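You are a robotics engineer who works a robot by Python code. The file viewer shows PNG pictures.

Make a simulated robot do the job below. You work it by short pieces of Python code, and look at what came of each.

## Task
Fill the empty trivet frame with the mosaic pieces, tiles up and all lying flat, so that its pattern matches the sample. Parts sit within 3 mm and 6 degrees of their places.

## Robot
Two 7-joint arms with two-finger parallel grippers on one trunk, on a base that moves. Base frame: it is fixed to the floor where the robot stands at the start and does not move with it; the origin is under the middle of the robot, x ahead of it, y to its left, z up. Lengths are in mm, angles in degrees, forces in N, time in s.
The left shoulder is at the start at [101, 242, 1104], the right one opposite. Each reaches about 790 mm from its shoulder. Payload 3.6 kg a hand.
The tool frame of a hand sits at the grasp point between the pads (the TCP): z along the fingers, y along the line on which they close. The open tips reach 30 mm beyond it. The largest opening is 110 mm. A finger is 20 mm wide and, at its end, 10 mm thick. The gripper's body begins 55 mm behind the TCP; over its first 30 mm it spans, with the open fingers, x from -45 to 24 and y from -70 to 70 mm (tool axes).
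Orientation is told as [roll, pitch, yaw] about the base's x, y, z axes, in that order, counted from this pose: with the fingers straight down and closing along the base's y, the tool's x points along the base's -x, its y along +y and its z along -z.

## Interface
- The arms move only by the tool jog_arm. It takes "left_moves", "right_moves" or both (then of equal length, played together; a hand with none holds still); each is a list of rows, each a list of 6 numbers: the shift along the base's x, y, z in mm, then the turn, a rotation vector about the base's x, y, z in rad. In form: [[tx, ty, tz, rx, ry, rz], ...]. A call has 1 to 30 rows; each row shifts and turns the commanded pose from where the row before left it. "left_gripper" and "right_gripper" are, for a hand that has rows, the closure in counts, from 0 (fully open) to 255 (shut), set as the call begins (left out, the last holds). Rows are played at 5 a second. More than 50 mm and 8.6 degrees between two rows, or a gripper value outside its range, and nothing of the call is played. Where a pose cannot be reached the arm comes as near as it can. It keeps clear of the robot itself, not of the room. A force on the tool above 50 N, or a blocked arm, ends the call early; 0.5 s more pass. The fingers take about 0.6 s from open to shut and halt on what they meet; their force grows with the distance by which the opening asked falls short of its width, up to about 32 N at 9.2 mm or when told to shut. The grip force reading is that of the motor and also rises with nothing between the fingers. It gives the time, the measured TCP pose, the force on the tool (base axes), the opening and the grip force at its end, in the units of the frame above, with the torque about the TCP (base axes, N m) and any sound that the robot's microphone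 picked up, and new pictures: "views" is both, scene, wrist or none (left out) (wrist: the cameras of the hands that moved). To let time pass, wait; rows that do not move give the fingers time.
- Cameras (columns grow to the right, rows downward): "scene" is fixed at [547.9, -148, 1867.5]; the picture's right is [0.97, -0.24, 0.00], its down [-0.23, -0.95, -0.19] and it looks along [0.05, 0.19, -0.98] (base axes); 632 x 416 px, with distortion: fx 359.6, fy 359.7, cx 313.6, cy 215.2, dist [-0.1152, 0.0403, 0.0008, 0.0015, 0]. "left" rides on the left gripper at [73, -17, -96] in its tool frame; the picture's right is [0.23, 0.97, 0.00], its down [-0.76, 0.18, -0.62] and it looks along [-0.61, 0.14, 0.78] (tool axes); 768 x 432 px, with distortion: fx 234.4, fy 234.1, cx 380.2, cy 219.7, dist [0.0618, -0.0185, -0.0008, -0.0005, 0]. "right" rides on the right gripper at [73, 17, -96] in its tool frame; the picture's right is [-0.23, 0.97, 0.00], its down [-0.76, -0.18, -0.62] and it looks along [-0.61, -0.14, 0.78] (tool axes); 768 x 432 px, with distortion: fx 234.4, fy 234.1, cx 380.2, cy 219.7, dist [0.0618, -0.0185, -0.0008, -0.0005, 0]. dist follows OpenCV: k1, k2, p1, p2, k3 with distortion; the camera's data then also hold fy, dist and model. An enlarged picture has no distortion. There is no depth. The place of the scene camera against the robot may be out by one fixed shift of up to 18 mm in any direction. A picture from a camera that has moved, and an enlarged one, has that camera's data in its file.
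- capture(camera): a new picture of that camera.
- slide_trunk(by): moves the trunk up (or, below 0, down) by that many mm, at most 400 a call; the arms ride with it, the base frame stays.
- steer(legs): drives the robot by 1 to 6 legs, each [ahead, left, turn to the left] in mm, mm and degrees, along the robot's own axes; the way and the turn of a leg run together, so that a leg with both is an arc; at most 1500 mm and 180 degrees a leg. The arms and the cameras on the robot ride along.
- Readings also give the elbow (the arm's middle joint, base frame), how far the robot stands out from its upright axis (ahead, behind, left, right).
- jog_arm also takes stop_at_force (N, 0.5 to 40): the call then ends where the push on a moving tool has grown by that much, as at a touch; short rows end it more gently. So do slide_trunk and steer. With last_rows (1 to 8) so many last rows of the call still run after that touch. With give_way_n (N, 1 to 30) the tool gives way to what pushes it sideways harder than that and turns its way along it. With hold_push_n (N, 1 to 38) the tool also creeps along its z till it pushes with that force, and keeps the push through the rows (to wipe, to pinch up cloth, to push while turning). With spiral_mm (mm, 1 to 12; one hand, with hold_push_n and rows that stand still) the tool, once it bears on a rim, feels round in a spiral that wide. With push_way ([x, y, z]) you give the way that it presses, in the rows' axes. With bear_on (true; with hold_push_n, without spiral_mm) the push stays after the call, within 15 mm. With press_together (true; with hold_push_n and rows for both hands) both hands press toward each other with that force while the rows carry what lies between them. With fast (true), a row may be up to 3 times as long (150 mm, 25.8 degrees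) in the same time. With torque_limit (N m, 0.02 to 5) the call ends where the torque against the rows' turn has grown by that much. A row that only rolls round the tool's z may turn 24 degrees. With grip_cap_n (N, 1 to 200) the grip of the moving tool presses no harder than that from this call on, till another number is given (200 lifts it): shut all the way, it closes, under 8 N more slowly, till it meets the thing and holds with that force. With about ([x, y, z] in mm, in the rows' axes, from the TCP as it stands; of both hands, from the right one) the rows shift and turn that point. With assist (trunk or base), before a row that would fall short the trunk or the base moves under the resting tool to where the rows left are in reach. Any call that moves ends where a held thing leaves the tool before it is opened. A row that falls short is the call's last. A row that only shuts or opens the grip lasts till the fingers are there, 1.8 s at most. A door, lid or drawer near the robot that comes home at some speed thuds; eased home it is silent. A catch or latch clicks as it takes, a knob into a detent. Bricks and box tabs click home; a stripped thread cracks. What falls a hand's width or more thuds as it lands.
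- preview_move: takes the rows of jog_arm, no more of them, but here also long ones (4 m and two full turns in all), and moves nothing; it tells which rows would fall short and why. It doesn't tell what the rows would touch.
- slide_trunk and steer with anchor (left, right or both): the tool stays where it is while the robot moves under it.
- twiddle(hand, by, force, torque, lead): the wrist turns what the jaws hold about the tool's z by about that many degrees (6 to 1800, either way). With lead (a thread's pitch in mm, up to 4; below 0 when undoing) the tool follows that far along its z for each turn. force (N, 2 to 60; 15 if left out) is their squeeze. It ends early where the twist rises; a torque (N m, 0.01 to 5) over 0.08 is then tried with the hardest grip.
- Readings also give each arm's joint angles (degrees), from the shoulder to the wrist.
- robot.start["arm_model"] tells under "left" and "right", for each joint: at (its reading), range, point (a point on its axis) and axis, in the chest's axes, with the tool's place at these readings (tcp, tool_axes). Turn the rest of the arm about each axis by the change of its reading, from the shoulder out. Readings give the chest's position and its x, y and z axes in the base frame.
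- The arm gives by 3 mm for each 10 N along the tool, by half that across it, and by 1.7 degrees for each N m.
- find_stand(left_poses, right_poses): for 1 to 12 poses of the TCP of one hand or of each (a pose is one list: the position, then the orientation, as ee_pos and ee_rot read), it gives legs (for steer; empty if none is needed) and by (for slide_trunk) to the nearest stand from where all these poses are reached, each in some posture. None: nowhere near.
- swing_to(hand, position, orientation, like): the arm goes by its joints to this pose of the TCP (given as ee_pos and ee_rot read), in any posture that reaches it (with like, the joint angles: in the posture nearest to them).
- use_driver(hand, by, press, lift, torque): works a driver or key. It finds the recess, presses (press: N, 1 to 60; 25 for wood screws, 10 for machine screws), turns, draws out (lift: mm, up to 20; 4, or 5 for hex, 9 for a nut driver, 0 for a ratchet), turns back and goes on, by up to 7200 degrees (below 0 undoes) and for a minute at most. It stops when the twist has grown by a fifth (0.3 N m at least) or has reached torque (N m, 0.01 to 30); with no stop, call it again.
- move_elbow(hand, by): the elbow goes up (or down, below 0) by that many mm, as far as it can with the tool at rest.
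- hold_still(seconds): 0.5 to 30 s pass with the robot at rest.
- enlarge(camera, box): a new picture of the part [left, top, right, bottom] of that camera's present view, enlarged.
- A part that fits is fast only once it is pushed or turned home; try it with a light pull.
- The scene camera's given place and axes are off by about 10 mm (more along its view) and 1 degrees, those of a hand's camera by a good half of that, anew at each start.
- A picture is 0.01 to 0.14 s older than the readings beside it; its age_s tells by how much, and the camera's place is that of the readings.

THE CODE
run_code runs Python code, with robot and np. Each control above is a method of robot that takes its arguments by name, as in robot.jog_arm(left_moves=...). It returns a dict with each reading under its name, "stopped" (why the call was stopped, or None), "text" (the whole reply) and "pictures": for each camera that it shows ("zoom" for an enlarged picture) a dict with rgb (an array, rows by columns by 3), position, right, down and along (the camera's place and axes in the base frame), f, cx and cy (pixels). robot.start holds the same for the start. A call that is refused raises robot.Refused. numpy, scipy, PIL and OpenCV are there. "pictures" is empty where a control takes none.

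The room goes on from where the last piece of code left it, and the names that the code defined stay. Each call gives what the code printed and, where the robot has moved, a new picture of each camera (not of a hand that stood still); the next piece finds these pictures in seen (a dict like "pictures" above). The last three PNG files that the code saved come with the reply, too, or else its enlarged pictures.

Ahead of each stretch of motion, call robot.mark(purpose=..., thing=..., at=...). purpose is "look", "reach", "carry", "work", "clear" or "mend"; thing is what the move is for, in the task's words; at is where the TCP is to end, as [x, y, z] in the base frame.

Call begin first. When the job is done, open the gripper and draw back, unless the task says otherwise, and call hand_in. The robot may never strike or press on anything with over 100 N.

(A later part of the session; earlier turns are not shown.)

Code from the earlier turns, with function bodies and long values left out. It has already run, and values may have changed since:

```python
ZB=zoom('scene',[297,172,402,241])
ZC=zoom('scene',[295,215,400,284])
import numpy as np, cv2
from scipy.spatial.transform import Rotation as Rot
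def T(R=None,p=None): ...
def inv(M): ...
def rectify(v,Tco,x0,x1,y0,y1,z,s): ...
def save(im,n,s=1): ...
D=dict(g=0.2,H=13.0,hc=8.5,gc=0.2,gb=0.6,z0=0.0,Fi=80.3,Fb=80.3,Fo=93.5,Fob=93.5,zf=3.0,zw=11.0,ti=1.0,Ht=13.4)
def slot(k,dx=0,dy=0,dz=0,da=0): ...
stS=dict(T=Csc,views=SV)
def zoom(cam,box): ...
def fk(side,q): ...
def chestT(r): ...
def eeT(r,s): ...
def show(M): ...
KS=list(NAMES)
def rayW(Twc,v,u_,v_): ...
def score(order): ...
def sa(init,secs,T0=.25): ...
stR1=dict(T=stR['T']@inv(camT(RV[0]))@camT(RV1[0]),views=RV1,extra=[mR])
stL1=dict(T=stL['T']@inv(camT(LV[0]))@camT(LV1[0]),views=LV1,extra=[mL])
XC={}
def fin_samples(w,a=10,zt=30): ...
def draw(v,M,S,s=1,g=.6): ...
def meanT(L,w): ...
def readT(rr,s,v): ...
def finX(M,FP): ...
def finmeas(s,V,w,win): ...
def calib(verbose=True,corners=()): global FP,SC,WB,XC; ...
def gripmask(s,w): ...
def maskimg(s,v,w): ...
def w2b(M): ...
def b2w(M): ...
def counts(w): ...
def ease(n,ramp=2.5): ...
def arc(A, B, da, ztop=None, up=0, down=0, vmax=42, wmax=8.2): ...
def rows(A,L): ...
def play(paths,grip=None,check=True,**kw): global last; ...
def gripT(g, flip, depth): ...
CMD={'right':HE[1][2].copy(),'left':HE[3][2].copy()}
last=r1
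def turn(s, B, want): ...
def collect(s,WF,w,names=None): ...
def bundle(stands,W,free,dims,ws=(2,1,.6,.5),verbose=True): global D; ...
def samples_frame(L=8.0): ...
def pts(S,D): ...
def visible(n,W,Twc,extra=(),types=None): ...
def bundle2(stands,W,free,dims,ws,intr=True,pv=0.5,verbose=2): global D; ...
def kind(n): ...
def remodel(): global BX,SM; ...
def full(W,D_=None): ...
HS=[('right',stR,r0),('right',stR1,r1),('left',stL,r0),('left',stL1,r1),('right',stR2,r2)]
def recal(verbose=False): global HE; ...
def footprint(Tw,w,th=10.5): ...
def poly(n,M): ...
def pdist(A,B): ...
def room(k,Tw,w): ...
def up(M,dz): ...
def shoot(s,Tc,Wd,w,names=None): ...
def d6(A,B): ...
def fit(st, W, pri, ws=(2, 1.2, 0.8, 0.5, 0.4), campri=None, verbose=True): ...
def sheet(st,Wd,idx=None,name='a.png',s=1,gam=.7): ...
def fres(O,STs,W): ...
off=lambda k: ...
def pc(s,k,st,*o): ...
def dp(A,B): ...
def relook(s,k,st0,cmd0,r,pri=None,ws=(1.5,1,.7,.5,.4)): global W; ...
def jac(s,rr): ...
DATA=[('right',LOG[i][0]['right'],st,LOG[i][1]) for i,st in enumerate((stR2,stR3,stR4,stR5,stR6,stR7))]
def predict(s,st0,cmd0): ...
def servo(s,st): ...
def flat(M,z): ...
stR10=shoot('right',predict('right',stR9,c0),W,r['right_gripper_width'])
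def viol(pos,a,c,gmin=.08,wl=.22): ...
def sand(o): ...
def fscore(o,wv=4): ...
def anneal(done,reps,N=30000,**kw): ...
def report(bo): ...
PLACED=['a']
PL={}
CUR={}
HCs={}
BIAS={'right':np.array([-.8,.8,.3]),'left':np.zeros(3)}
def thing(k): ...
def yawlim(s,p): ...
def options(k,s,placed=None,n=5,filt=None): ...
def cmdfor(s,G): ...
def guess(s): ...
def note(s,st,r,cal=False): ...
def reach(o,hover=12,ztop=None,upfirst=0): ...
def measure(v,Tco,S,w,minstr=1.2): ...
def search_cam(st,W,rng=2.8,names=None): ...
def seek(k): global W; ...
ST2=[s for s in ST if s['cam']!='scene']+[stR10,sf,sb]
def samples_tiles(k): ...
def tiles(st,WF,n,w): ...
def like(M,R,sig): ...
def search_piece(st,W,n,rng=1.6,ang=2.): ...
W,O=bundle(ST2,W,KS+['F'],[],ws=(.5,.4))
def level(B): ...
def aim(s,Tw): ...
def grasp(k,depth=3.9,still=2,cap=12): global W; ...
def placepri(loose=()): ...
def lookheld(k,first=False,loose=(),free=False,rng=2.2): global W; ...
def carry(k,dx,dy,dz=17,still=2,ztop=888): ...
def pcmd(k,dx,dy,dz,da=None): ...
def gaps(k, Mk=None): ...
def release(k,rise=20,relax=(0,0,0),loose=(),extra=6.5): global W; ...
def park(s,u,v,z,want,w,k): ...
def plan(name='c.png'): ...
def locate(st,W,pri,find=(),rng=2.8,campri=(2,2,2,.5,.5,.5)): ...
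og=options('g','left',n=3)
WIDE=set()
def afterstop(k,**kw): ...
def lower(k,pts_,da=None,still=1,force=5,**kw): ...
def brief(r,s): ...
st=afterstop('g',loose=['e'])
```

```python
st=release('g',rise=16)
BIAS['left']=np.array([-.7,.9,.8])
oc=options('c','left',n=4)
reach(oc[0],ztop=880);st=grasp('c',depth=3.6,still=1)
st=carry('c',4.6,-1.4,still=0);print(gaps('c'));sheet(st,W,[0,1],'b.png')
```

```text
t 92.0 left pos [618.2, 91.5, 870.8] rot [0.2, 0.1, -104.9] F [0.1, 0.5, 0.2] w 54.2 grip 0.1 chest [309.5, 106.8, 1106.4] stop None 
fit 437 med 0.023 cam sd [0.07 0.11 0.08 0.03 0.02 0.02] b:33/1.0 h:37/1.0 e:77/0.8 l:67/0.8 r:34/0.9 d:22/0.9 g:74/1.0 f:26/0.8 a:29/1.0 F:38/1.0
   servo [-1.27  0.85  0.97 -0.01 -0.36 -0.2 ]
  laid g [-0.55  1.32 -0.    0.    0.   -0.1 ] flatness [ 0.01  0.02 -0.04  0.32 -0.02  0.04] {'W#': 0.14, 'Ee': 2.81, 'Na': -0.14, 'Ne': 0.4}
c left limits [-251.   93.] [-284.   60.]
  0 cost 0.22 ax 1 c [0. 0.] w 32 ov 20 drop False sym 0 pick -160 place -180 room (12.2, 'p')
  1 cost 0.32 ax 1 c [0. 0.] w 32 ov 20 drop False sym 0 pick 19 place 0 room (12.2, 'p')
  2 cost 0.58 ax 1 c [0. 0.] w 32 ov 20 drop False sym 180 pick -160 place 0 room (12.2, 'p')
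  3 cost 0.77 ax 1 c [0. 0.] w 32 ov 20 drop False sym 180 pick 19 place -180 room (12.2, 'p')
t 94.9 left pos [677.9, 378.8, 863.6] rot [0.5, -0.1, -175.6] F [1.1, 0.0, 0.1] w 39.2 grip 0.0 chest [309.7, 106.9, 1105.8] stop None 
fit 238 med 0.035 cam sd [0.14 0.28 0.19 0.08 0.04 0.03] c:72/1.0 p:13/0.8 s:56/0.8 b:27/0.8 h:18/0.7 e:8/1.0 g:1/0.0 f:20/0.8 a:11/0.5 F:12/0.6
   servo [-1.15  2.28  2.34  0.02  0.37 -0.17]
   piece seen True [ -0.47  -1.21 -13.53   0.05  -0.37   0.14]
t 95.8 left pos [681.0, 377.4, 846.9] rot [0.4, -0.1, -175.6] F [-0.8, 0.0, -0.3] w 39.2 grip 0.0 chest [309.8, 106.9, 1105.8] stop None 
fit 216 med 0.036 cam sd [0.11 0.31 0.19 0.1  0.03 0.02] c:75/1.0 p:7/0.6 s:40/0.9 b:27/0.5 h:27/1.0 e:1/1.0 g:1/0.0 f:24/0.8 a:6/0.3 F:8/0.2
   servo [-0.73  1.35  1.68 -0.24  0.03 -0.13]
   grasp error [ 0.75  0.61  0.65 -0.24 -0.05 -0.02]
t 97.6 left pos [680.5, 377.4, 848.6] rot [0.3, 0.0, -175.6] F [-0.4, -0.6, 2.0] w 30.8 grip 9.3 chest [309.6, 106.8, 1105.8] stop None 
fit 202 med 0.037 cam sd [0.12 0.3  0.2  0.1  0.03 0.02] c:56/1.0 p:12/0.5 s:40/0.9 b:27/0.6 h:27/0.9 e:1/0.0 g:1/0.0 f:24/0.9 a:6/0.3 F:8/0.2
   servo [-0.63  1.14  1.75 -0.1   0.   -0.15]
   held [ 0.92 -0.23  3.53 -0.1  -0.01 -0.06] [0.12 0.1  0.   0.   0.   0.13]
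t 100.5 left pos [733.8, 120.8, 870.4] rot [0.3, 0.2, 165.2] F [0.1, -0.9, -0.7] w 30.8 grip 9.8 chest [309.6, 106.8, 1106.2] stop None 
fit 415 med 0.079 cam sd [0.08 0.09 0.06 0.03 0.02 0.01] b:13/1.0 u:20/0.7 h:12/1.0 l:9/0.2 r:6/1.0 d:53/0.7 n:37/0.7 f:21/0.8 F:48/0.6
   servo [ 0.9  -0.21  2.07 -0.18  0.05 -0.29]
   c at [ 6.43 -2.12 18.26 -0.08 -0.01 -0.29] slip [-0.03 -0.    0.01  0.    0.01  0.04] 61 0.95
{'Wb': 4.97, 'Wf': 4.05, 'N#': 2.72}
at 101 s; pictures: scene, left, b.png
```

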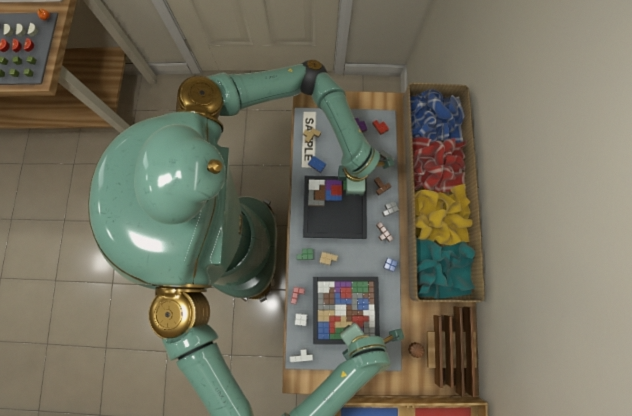

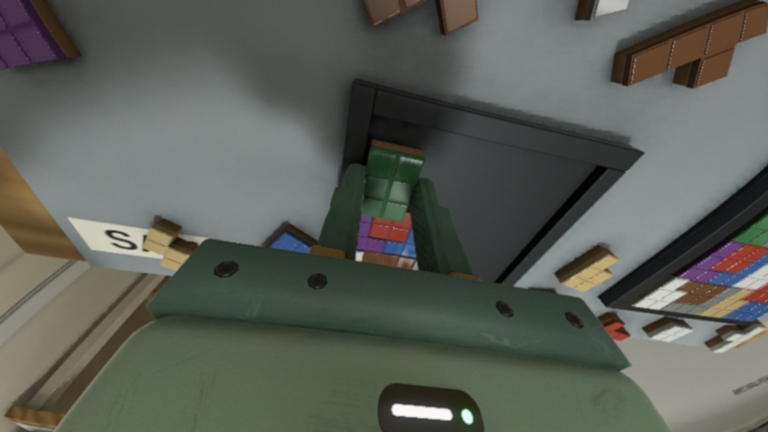

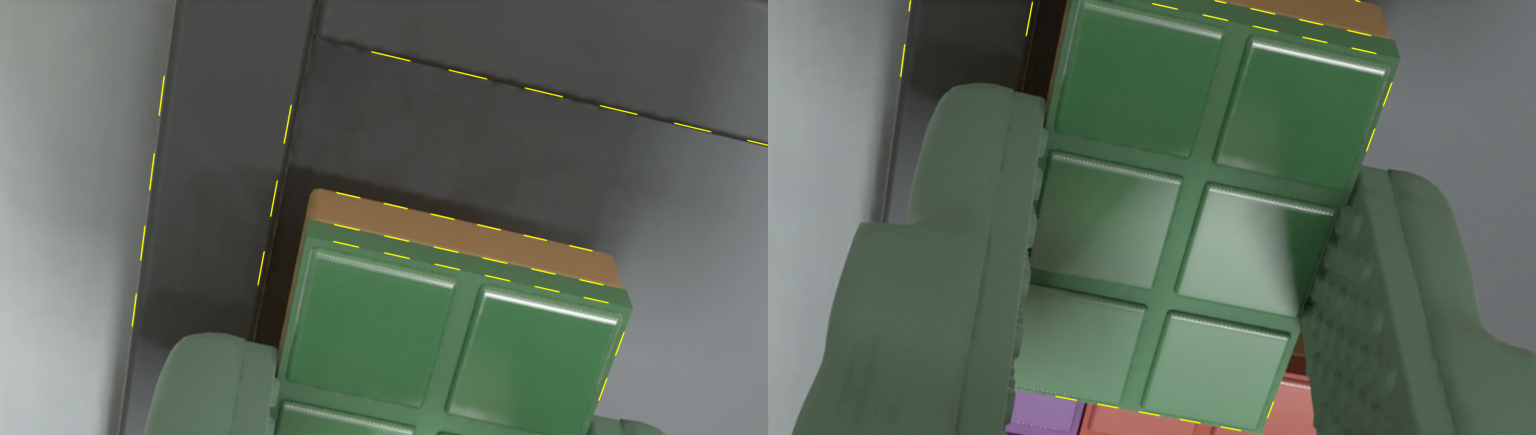

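```python
lib=r'''
def guess(s):
    v=robot.capture(camera=s)['pictures'][s];return b2w(meanT(readT(last,s,v),[1,1,1]))@XC[s]
def predict(s,*a): return guess(s)
def locate(st,W,pri,find=(),rng=2.8,campri=(1.5,1.5,1.5,.15,.15,.15)):
    W=dict(W);sk=set(st.get('skip',()))|{'S'};T0=st['T'].copy();C=[];rng=2.24;cp=list(campri)
    for mode in(0,1,2):
        st['T']=T0.copy();st['skip']=sk|(set(find)&WIDE)
        if mode!=1:search_cam(st,W,rng)
        if mode==2:fit(st,W,{},ws=(1.3,),campri=cp,verbose=False)
        if mode==1:fit(st,W,{},ws=(rng+.4,2,1.4),campri=cp,verbose=False);search_cam(st,W,1.12)
        st['skip']=sk|set(find);_,info=fit(st,W,{},ws=(.9,.7,.5),campri=cp,verbose=False)
        C.append((sum(np.exp(-.5*(i['r']/.07)**2).sum() for i in info.values()),mode,st['T']))
    st['T']=max(C)[2];st['skip']=sk
    for n in find:W[n]=search_piece(st,W,n,*( (3.2,2.5) if n in WIDE else ()))
    R=fit(st,W,pri,ws=(.5,.4),campri=cp);s=st['cam'];e=dp(st['T']@inv(XC[s]),T0@inv(XC[s]))
    if np.abs(e[:3]).max()>1.8 or np.abs(e[3:]).max()>.25:print('   !! far from the readings',e)
    return R
def resync(s,n=3):
    # bring my copy of the commanded orientation in line with what was measured
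    e=np.mean([dp(w2b(d[2]['T']@inv(XC[s])),d[1]) for d in DATA if d[0]==s][-n:],0)
    CMD[s]=T(Rot.from_rotvec(np.radians(e[3:])).as_matrix()@CMD[s][:3,:3],CMD[s][:3,3]);CUR[s]=(CUR[s][0],CMD[s]);BIAS[s]=e[:3];print('resync',e)
def afterstop(k,**kw):
    s=PL[k]['s'];st=lookheld(k,**kw);A=w2b(st['T']@inv(XC[s]));CMD[s]=T(A[:3,:3],A[:3,3]-BIAS[s]);CUR[s]=(st,CMD[s]);DATA.pop();return st
'''
open('lib15.py','w').write(lib); exec(lib)
DATA.pop();HS.pop()
st=lookheld('c',True);print(gaps('c'));sheet(st,W,[0,1],'b.png');sheet(st,W,range(3,11),'c.png');print(len(st['views']))
```

```text
fit 414 med 0.05 cam sd [0.06 0.08 0.05 0.03 0.01 0.01] b:13/1.0 u:22/0.5 h:12/0.8 l:10/1.0 r:5/0.6 d:54/0.9 n:36/0.8 f:21/0.9 F:48/0.8
   servo [ 0.36  0.18  1.82 -0.35 -0.09 -0.14]
   c at [ 5.94 -1.97 18.02 -0.21 -0.19 -0.14] slip [-0.03 -0.01  0.01  0.    0.01  0.04] 61 0.98
{'Wb': 4.49, 'Wf': 3.63, 'N#': 2.63}
12
at 101 s; pictures: b.png, c.png
```

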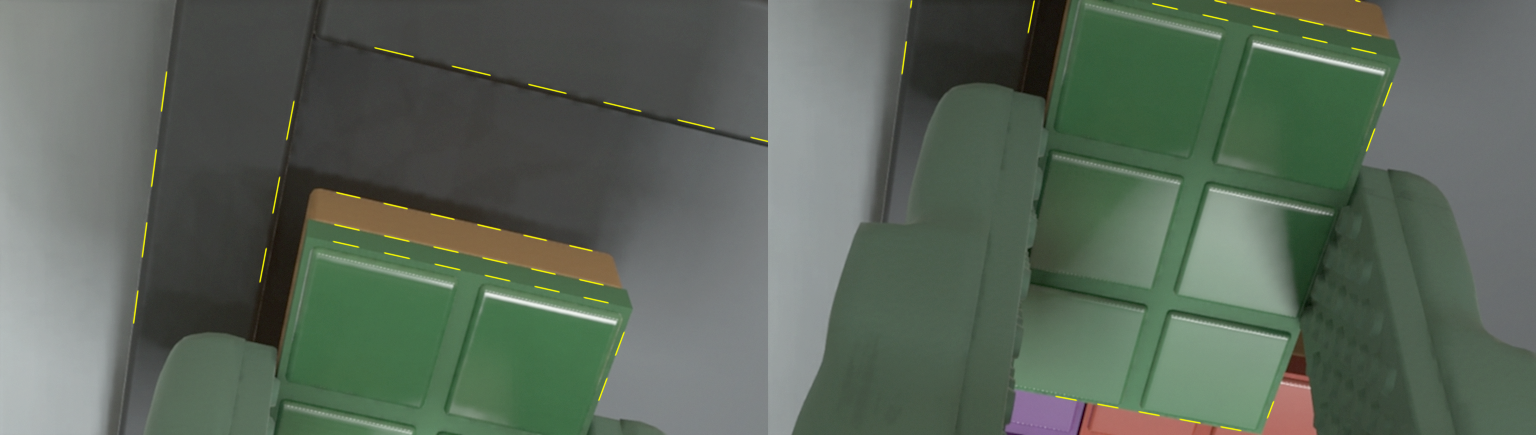

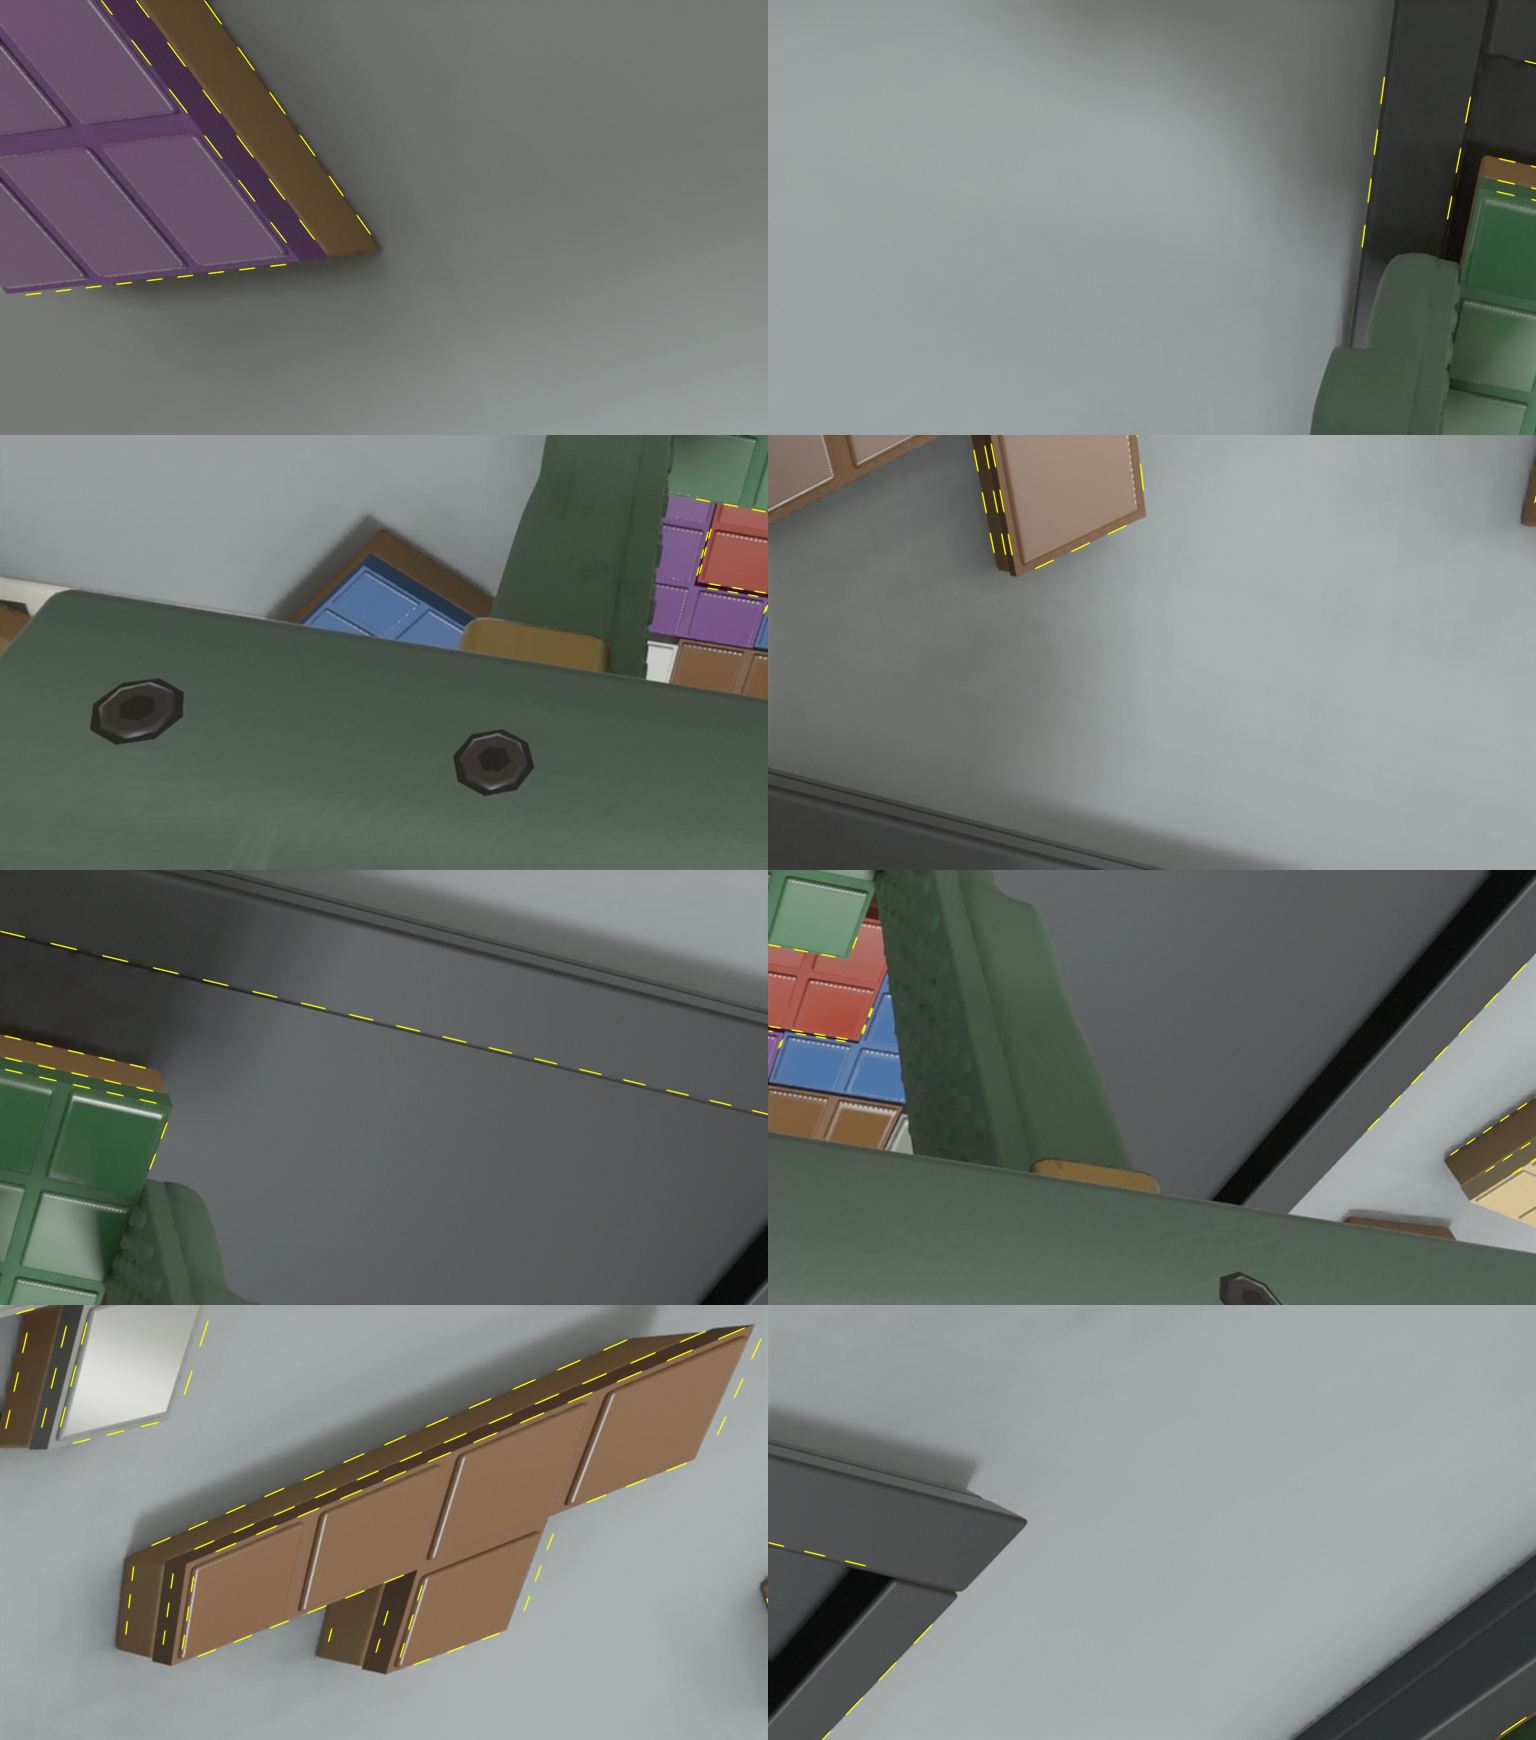

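```python
def frameshift():
    out=[]
    A=dict(T=stS['T'],views=[ZB,ZC],cam='scene');B=dict(T=stS['T'],views=[zoom('scene',[297,172,402,241]),zoom('scene',[295,215,400,284])],cam='scene')
    for s in(A,B):
        W1,i=fit(s,{'F':W['F']},{'F':[3,3,0,0,0,2]},ws=(2,1.2,.8,.6),campri=[1e-4]*6,verbose=False);out.append(W1['F'])
    print('frame shift',d6(*out),i['F']['n'],i['F']['good']);return B['views'][0]
z=frameshift()
save(np.dstack([z['rgb'].mean(2),ZB['rgb'].mean(2),ZB['rgb'].mean(2)]).clip(0,170)*1.5,'a.png',2)
s2=dict(st,skip={'c','S'}|{'S'+k for k in KS});s2['T']=guess('left')
_,info=locate(s2,W,{});print(d6(W['F']@slot('c'),s2['T']@HCs['left']))
s3=dict(st,skip={'c','S','F'}|set(PLACED));s3['T']=guess('left')
_,info=locate(s3,W,{});print(d6(W['F']@slot('c'),s3['T']@HCs['left']),{n:(i['n'],round(i['good'],1)) for n,i in info.items()})
sheet(s2,W,range(3,12),'c.png')
```

```text
frame shift [-0.11  0.1  -0.   -0.    0.   -0.  ] 104 0.6538461538461539
fit 219 med 0.025 cam sd [0.08 0.09 0.04 0.03 0.02 0.01] b:13/1.0 u:24/1.0 h:12/1.0 l:10/1.0 r:5/0.6 d:51/0.9 n:36/0.8 f:21/0.8 F:47/0.7
[ 5.87 -1.96 18.03 -0.24 -0.3  -0.09]
fit 322 med 0.051 cam sd [0.09 0.08 0.05 0.03 0.02 0.01] u:24/1.0 l:10/0.6 r:5/0.4 d:54/1.0 n:36/0.6
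[ 5.77 -1.91 17.98 -0.22 -0.19 -0.11] {'u': (24, np.float64(1.0)), 'l': (10, np.float64(0.6)), 'r': (5, np.float64(0.4)), 'd': (54, np.float64(1.0)), 'n': (36, np.float64(0.6)), 'Sa': (12, np.float64(0.8)), 'Sb': (30, np.float64(0.7)), 'Sc': (12, np.float64(0.9)), 'Se': (28, np.float64(0.3)), 'Sf': (22, np.float64(0.7)), 'Sg': (20, np.float64(0.6)), 'Sh': (23, np.float64(0.6)), 'Si': (2, np.float64(1.0)), 'Sk': (12, np.float64(1.0)), 'Sn': (12, np.float64(1.0)), 'So': (13, np.float64(0.2)), 'Ss': (7, np.float64(0.0))}
at 101 s; pictures: a.png
```

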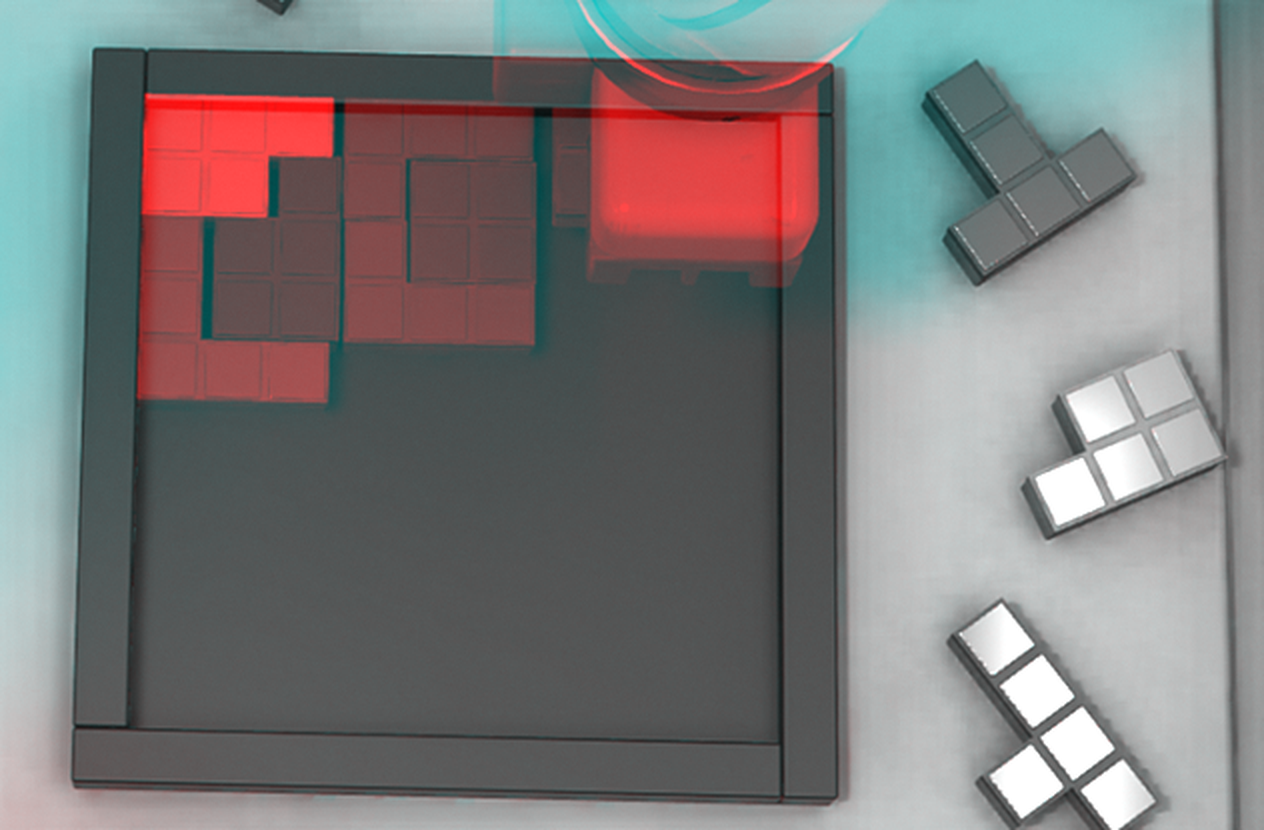

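```python
for n in 'dr':
    W0=W[n];W[n]=search_piece(s2,W,n,2.1,2);print(n,d6(W0,W[n]))
stP=shoot('right',guess('right'),W,72.1);_,info=locate(stP,W,{})
loose=[k for k in KS if k not in PLACED and k!='c']
for s_ in(stR1,stL1,stP):
    print({n:d6(W[n],search_piece(s_,W,n,1.8,1.5))[[0,1,5]].round(1).tolist() for n in loose if np.abs(d6(W[n],search_piece(s_,W,n,1.8,1.5))).max()>.35})
gone=set(PLACED)|{'c','S'}
for s_ in ST2:s_['skip']=set(gone)
D.update(Fi=80.55,Fo=93.75,zw=14.0);remodel()
W,O=bundle(ST2+[s2,stP],W,loose+['F'],[],ws=(1.3,1,.8,.6),verbose=1);fres(O,ST2+[s2,stP],W)
W,O=bundle(ST2+[s2,stP],W,loose+['F'],['zw','Fi','Fo'],ws=(.6,.5,.5),verbose=2);fres(O,ST2+[s2,stP],W)
print({k:off(k)[[0,1,5]].round(2).tolist() for k in PLACED})
```

```text
d [0.  1.2 0.  0.  0.  0. ]
r [0. 0. 0. 0. 0. 0.]
fit 861 med 0.022 cam sd [0.04 0.07 0.04 0.02 0.01 0.01] t:61/0.9 n:57/0.8 o:46/0.9 m:22/0.8
{'j': [0.1, 1.3, 0.0], 'r': [0.9, 0.0, -0.5]}
{'j': [-0.0, 1.5, 0.0], 'l': [0.0, 0.2, -0.5]}
{'m': [0.1, 0.1, 0.5]}
0.6 7589 0.048 {}
0 10W f-0.5 +0.32 | 10S f-0.3 -0.08
1 12S f-0.4 +0.16
2 10W f-0.1 +0.09 | 10S f-0.1 -0.14 | 12E f-0.5 +0.15 | 12N f-0.5 -0.17
3 10N f-0.3 +0.27 | 10W f-0.2 +0.16 | 12E f-0.6 +0.10 | 12S f-0.7 -0.00
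6 12N f-0.4 -0.03 | 12W f-0.6 -0.28 | 12S f-0.7 +0.02
7 12N f-0.3 +0.00 | 12W f-0.6 -0.23 | 12S f-0.7 -0.02
9 12E f-0.2 +0.19
10 10E f-0.3 -0.01 | 10N f-0.0 +0.17 | 12N f-0.1 +0.00 | 12S f-0.8 -0.14
0.6 7587 0.046 {'zw': 13.51, 'Fi': 80.5, 'Fo': 94.0}
0.5 7577 0.045 {'zw': 13.24, 'Fi': 80.46, 'Fo': 94.17}
0.5 7567 0.045 {'zw': 13.12, 'Fi': 80.47, 'Fo': 94.24}
0 10W f-0.5 -0.16 | 10S f-0.3 +0.10
1 12S f-0.4 -0.22
2 10W f-0.1 +0.04 | 10S f-0.1 +0.34 | 12E f-0.5 +0.22 | 12N f-0.5 +0.08
3 10W f-0.2 -0.01 | 12E f-0.6 +0.35 | 12S f-0.7 -0.03
6 12N f-0.4 -0.01 | 12W f-0.6 -0.10 | 12S f-0.7 +0.03
7 12N f-0.3 +0.00 | 12W f-0.6 -0.11 | 12S f-0.7 -0.03
9 12E f-0.2 +0.03
10 10E f-0.3 -0.07 | 10N f-0.0 -0.05 | 12N f-0.1 -0.03 | 12S f-0.8 +0.04
{'a': [-0.25, 0.83, -0.01], 'b': [2.23, 0.87, -0.05], 'f': [3.05, 0.97, 0.18], 'h': [2.91, 1.2, 0.35], 'e': [2.12, 1.38, 0.08], 'g': [-0.25, 1.45, -0.08]}
at 101 s; pictures: 705_zoom.png, 706_zoom.png, 707_zoom.png
```

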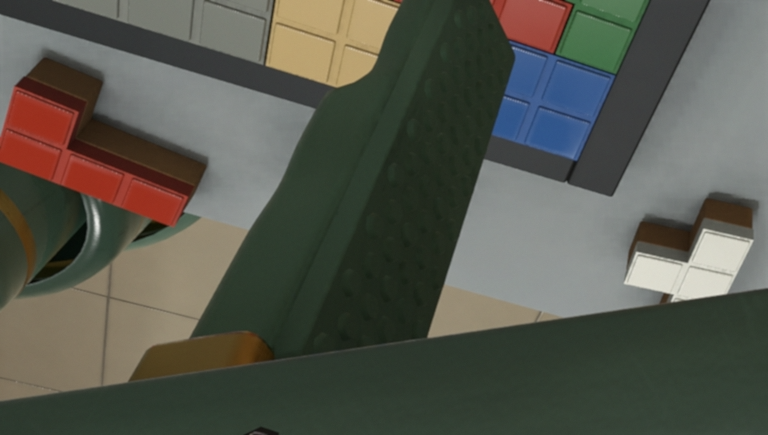

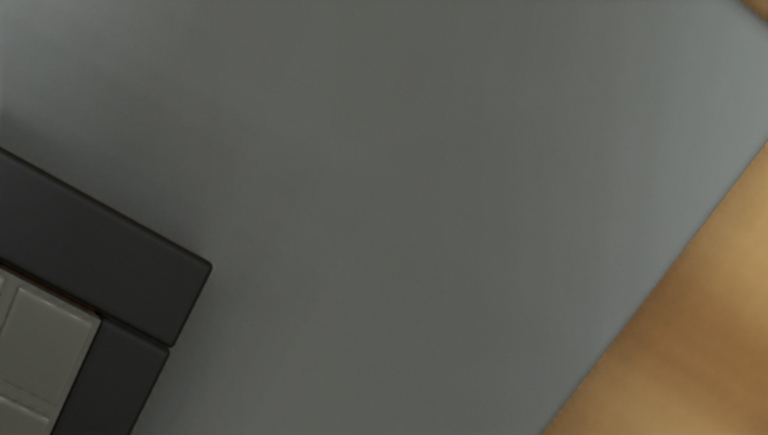

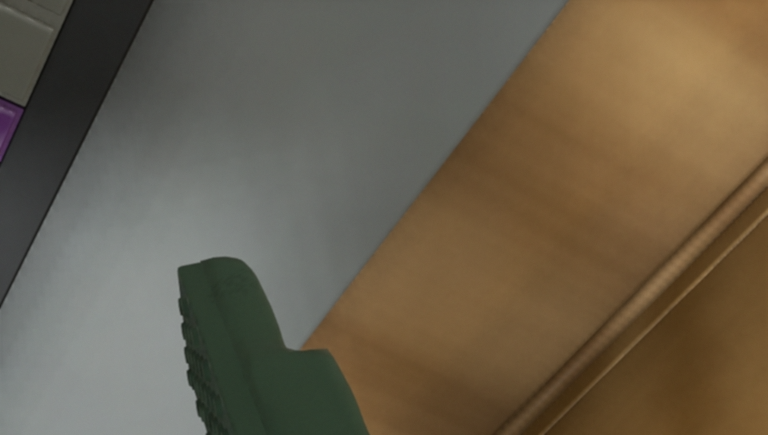

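```python
m11=open('lib11.py').read();m11=m11[m11.index('def measure'):m11.index('def like')]
m11=m11.replace("        pk=np.where(","        if 'ty' in S and S['ty'][i]>=10:\n            oo=np.r_[S['n'][i],0]*(1 if S['ty'][i]>=12 else -1);g=np.maximum(m*np.sign((proj(v,ap(Tco,X[i]+oo))-c[i])@n),0)\n        pk=np.where(");exec(m11)
for n in 'jr':W[n]=search_piece(stR1,W,n,1.8,1.5)
D.update(Fi=80.5,Fo=93.9,zw=13.7);remodel();stR10['skip']=gone-{'a'};Wa=W['a']
W,O=bundle(ST2+[s2,stP],W,loose+['F','a','b','f','h'],['zw','Fi','Fo'],ws=(1,.8,.6,.5,.5),verbose=2);fres(O,ST2+[s2,stP],W)
print({k:off(k)[[0,1,5]].round(2).tolist() for k in PLACED})
```

```text
1 7634 0.048 {'zw': 13.76, 'Fi': 80.17, 'Fo': 93.8}
0.8 7629 0.046 {'zw': 13.78, 'Fi': 80.18, 'Fo': 93.79}
0.6 7658 0.044 {'zw': 13.76, 'Fi': 80.18, 'Fo': 93.81}
0.5 7653 0.042 {'zw': 13.77, 'Fi': 80.19, 'Fo': 93.81}
0.5 7652 0.042 {'zw': 13.77, 'Fi': 80.19, 'Fo': 93.81}
0 10W f-0.5 +0.02 | 10S f-0.3 -0.01
1 12S f-0.4 +0.04
2 10W f-0.1 -0.09 | 10S f-0.1 -0.03 | 12E f-0.5 -0.04 | 12N f-0.5 -0.04
3 10W f-0.3 +0.03 | 12E f-0.6 -0.07 | 12S f-0.7 +0.01
6 12N f-0.4 -0.02 | 12W f-0.6 +0.02 | 12S f-0.7 +0.04
7 12N f-0.3 +0.01 | 12W f-0.6 +0.04 | 12S f-0.7 -0.02
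9 12E f-0.2 -0.01
10 10E f-0.3 +0.02 | 10N f-0.0 +0.12 | 12N f-0.1 -0.00 | 12S f-0.8 -0.03
{'a': [-0.44, 0.61, -0.1], 'b': [1.89, 0.55, -0.19], 'f': [2.66, 0.65, 0.23], 'h': [2.65, 0.92, 0.73], 'e': [1.9, 1.2, 0.04], 'g': [-0.48, 1.28, -0.12]}
at 101 s; pictures: none, as the robot has not moved
```

```python
s13=open('lib13.py').read();exec(s13[s13.index('def gaps'):].replace('80.47','80.27'))
def placepri(loose=()): return {**{n:[.15,.15,0,0,0,.3] for n in KS if n not in PLACED},**{n:[.08,.08,0,0,0,.15] for n in PLACED},**{n:[1,1,0,0,0,1.5] for n in loose}}
for n,o in dict(b=(1.95,.52,-.03),f=(2.75,.68,.13),h=(2.74,1.15,.28)).items():W[n]=W['F']@slot(n,o[0],o[1],0,o[2])
DATA.pop();HS.pop();st=lookheld('c',True);resync('left',4)
WIDE=set('bfhe');e=off('c')
for n,x in dict(b=-.6,f=-.6,h=-.1,e=-.1).items():W[n]=W['F']@slot(n,x,off(n)[1])
st=lower('c',[(5.3,-1.5,14),(4.8,-1.2,9),(4.2,-.7,4.2),(3.3,-.1,1.2),(1.8,0,.9),(.3,0,.8),(-1.1,0,.7)],force=4,loose=['b','f','h'])
```

```text
fit 436 med 0.042 cam sd [0.07 0.09 0.07 0.03 0.02 0.01] b:13/1.0 u:24/0.9 h:12/0.8 l:10/1.0 r:11/1.0 d:69/0.9 n:36/0.9 f:21/0.9 F:45/1.0
   servo [-0.05  0.23  1.68 -0.4  -0.18 -0.09]
   c at [ 5.68 -2.12 17.87 -0.24 -0.29 -0.11] slip [-0.03 -0.01  0.01  0.    0.01  0.04] 61 0.95
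resync [-0.64  1.25  1.86 -0.18  0.06 -0.14]
t 102.3 left pos [726.9, 125.4, 854.4] rot [0.3, 0.1, 165.2] F [0.3, -1.2, 0.1] w 30.8 grip 9.4 chest [309.6, 106.7, 1106.2] stop None 
fit 235 med 0.029 cam sd [0.08 0.11 0.08 0.05 0.02 0.02] b:8/1.0 u:8/0.8 l:2/1.0 r:5/1.0 d:49/0.9 n:32/0.9 f:8/1.0 F:42/1.0
   servo [-0.76  0.2   1.44 -0.08 -0.06  0.03]
   c at [-1.91 -0.16  0.51 -0.15 -0.08 -0.12] slip [-0.04 -0.06  0.02  0.    0.01  0.08] 61 0.97
      b [-0.6   0.31  0.    0.    0.    0.4 ]
      f [-0.6   0.89 -0.   -0.    0.    0.14]
      h [-0.1   1.14  0.    0.    0.    0.  ]
   miss [-0.81 -0.16 -0.19] {'Wb': -0.84, 'Wf': -0.84, 'N#': 0.63}
at 102 s; pictures: scene, left, a.png
```

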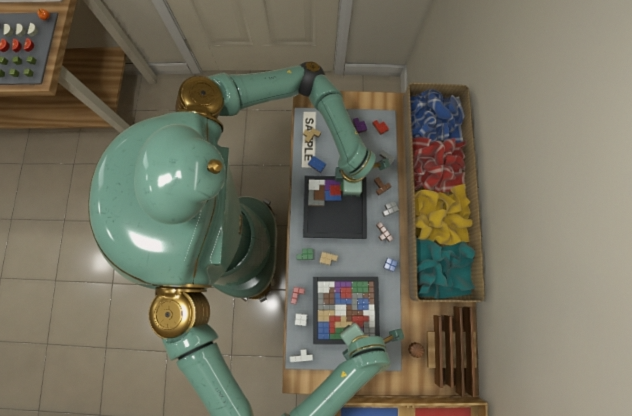

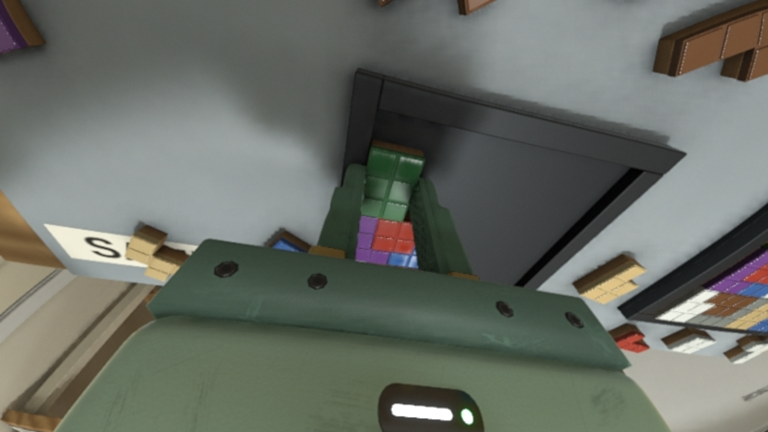

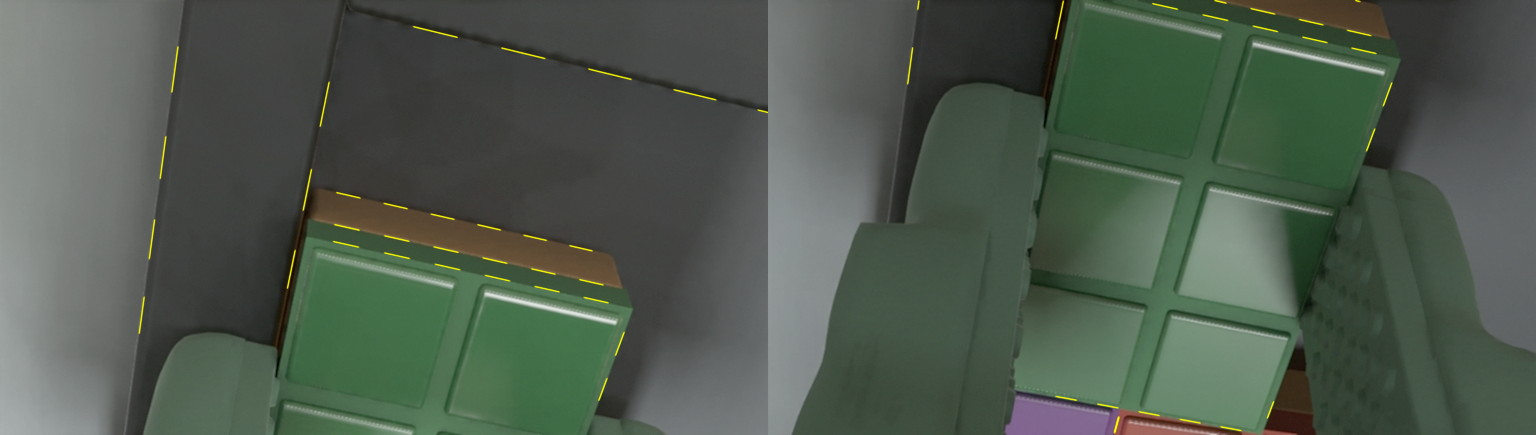

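```python
WIDE=set()
for n,x in dict(b=-1.1,f=-1.2,h=-.7,e=-.6).items():W[n]=W['F']@slot(n,x,off(n)[1])
st=release('c',rise=16)
oi=options('i','left',n=5)
```

```text
t 103.9 left pos [725.3, 125.2, 868.2] rot [0.1, -0.1, 165.3] F [-0.2, 0.2, -0.4] w 38.1 grip 0.0 chest [309.5, 106.8, 1106.2] stop None 
fit 498 med 0.048 cam sd [0.07 0.1  0.07 0.03 0.02 0.01] c:75/1.0 b:32/0.9 u:9/0.9 h:10/0.1 l:3/1.0 r:6/0.8 d:56/0.9 n:40/0.8 f:36/0.7 F:60/0.8
   servo [-1.17  0.95  0.37 -0.04 -0.03  0.06]
  laid c [-1.66  0.11 -0.    0.    0.    0.01] flatness [ 0.16  0.06  0.28 -0.09 -0.18  0.04] {'Wb': -0.05, 'Wf': 0.02, 'N#': 0.41}
i left limits [-253.   91.] [-289.   55.]
  0 cost 1.05 ax 0 c [ -4. -24.] w 16 ov 14 drop False sym 0 pick -213 place -90 room (38.9, 'q')
  1 cost 2.08 ax 1 c [-6. -4.] w 48 ov 16 drop True sym 0 pick -123 place 0 room (43.0, 'q')
  2 cost 2.61 ax 0 c [-4. -9.] w 16 ov 20 drop True sym 0 pick -213 place -90 room (50.4, 'q')
  3 cost 4.26 ax 0 c [4. 7.] w 32 ov 13 drop True sym 0 pick -213 place -90 room (34.7, 'l')
  4 cost 5.31 ax 1 c [17. 12.] w 16 ov 13 drop True sym 0 pick -123 place 0 room (40.4, 'l')
at 104 s; pictures: scene, left, 749_zoom.png, 750_zoom.png, 751_zoom.png
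```

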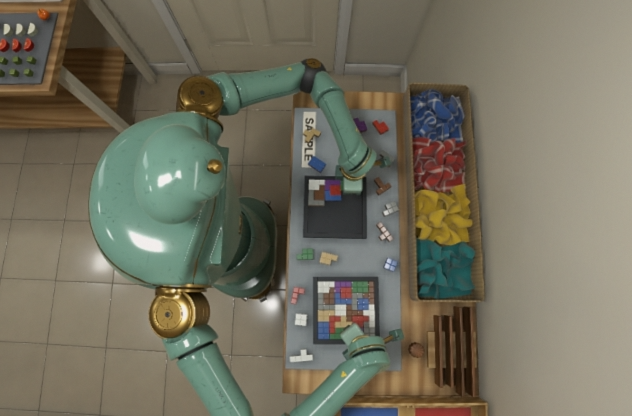

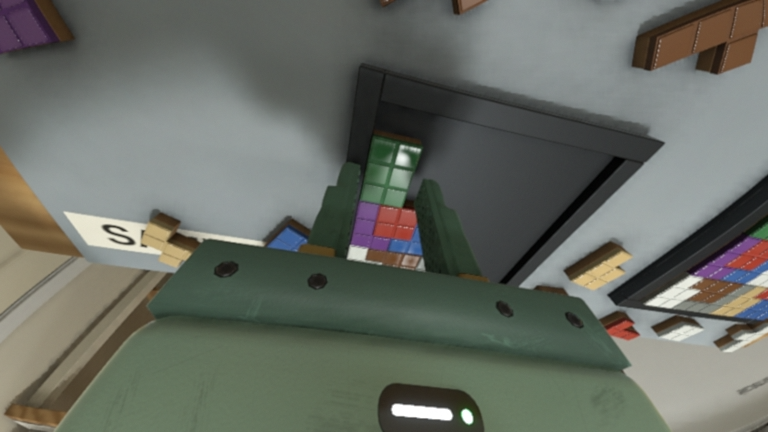

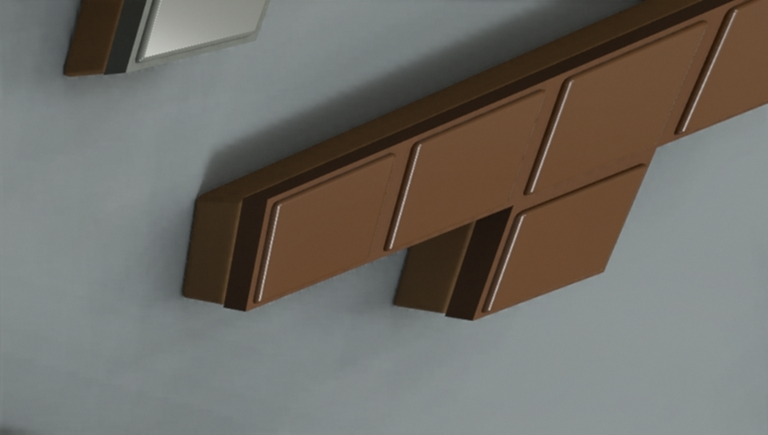

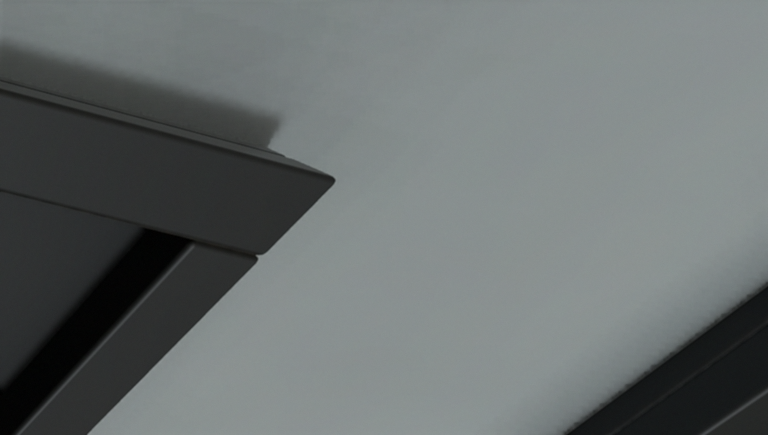

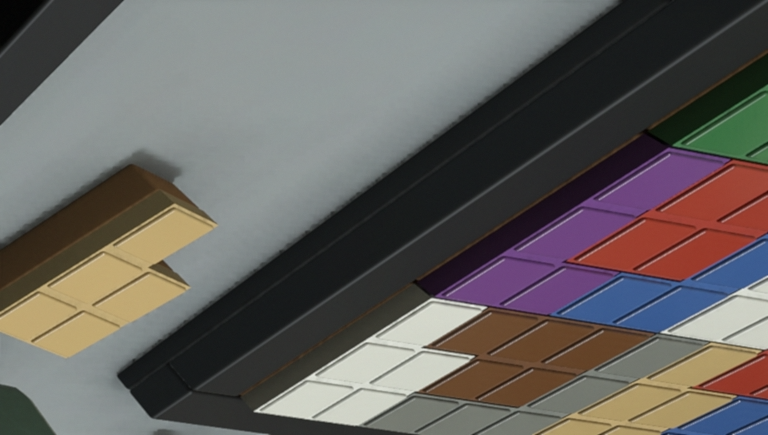

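```python
BIAS['left']=np.array([-.8,.9,.9])
reach(oi[1],ztop=885)
def scenecheck(rng=1.0,pic=True):
    s=dict(T=stS['T'].copy(),views=[zoom('scene',[297,172,402,241]),zoom('scene',[283,174,388,243])],cam='scene')
    Wp={n:W[n] for n in PLACED+['F']};s['skip']=set(PLACED);fit(s,Wp,{},ws=(1.5,1,.7),campri=[1,1,.5,.01,.01,.05],verbose=False);s['skip']=set()
    W1,i=fit(s,Wp,{n:[1,1,0,0,0,1] for n in PLACED},ws=(.8,.7),campri=[1e-3]*6,verbose=False)
    if pic:save(rectify(s['views'][1],inv(s['T'])@W['F'],-90,90,-90,90,18,6),'c.png')
    return {k:d6(W['F']@slot(k),W1[k])[[0,1,5]].round(2).tolist() for k in PLACED}
print(scenecheck());frameshift()
```

```text
t 106.5 left pos [870.3, 189.7, 863.0] rot [0.1, -0.2, -138.5] F [-0.2, -0.4, -0.2] w 56.1 grip 0.1 chest [309.0, 106.2, 1107.1] stop None 
fit 257 med 0.024 cam sd [0.07 0.15 0.1  0.05 0.03 0.02] p:34/0.7 u:52/1.0 q:22/0.8 i:138/1.0 l:11/0.9
   servo [-2.    0.69  0.23 -0.24 -0.01 -0.19]
   piece seen True [ -0.97  -0.74 -11.33  -0.18  -0.15   0.17]
{'a': [-0.48, 0.47, -0.08], 'b': [-0.89, 0.2, 0.46], 'f': [-0.99, 0.55, 0.73], 'h': [-0.04, 0.95, 0.62], 'e': [-0.86, 0.74, -0.29], 'g': [-0.39, 0.98, -0.07], 'c': [-1.61, 0.04, -0.02]}
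frame shift [-0.07  0.12 -0.   -0.    0.   -0.02] 106 0.6037735849056604
at 106 s; pictures: scene, left, c.png
```

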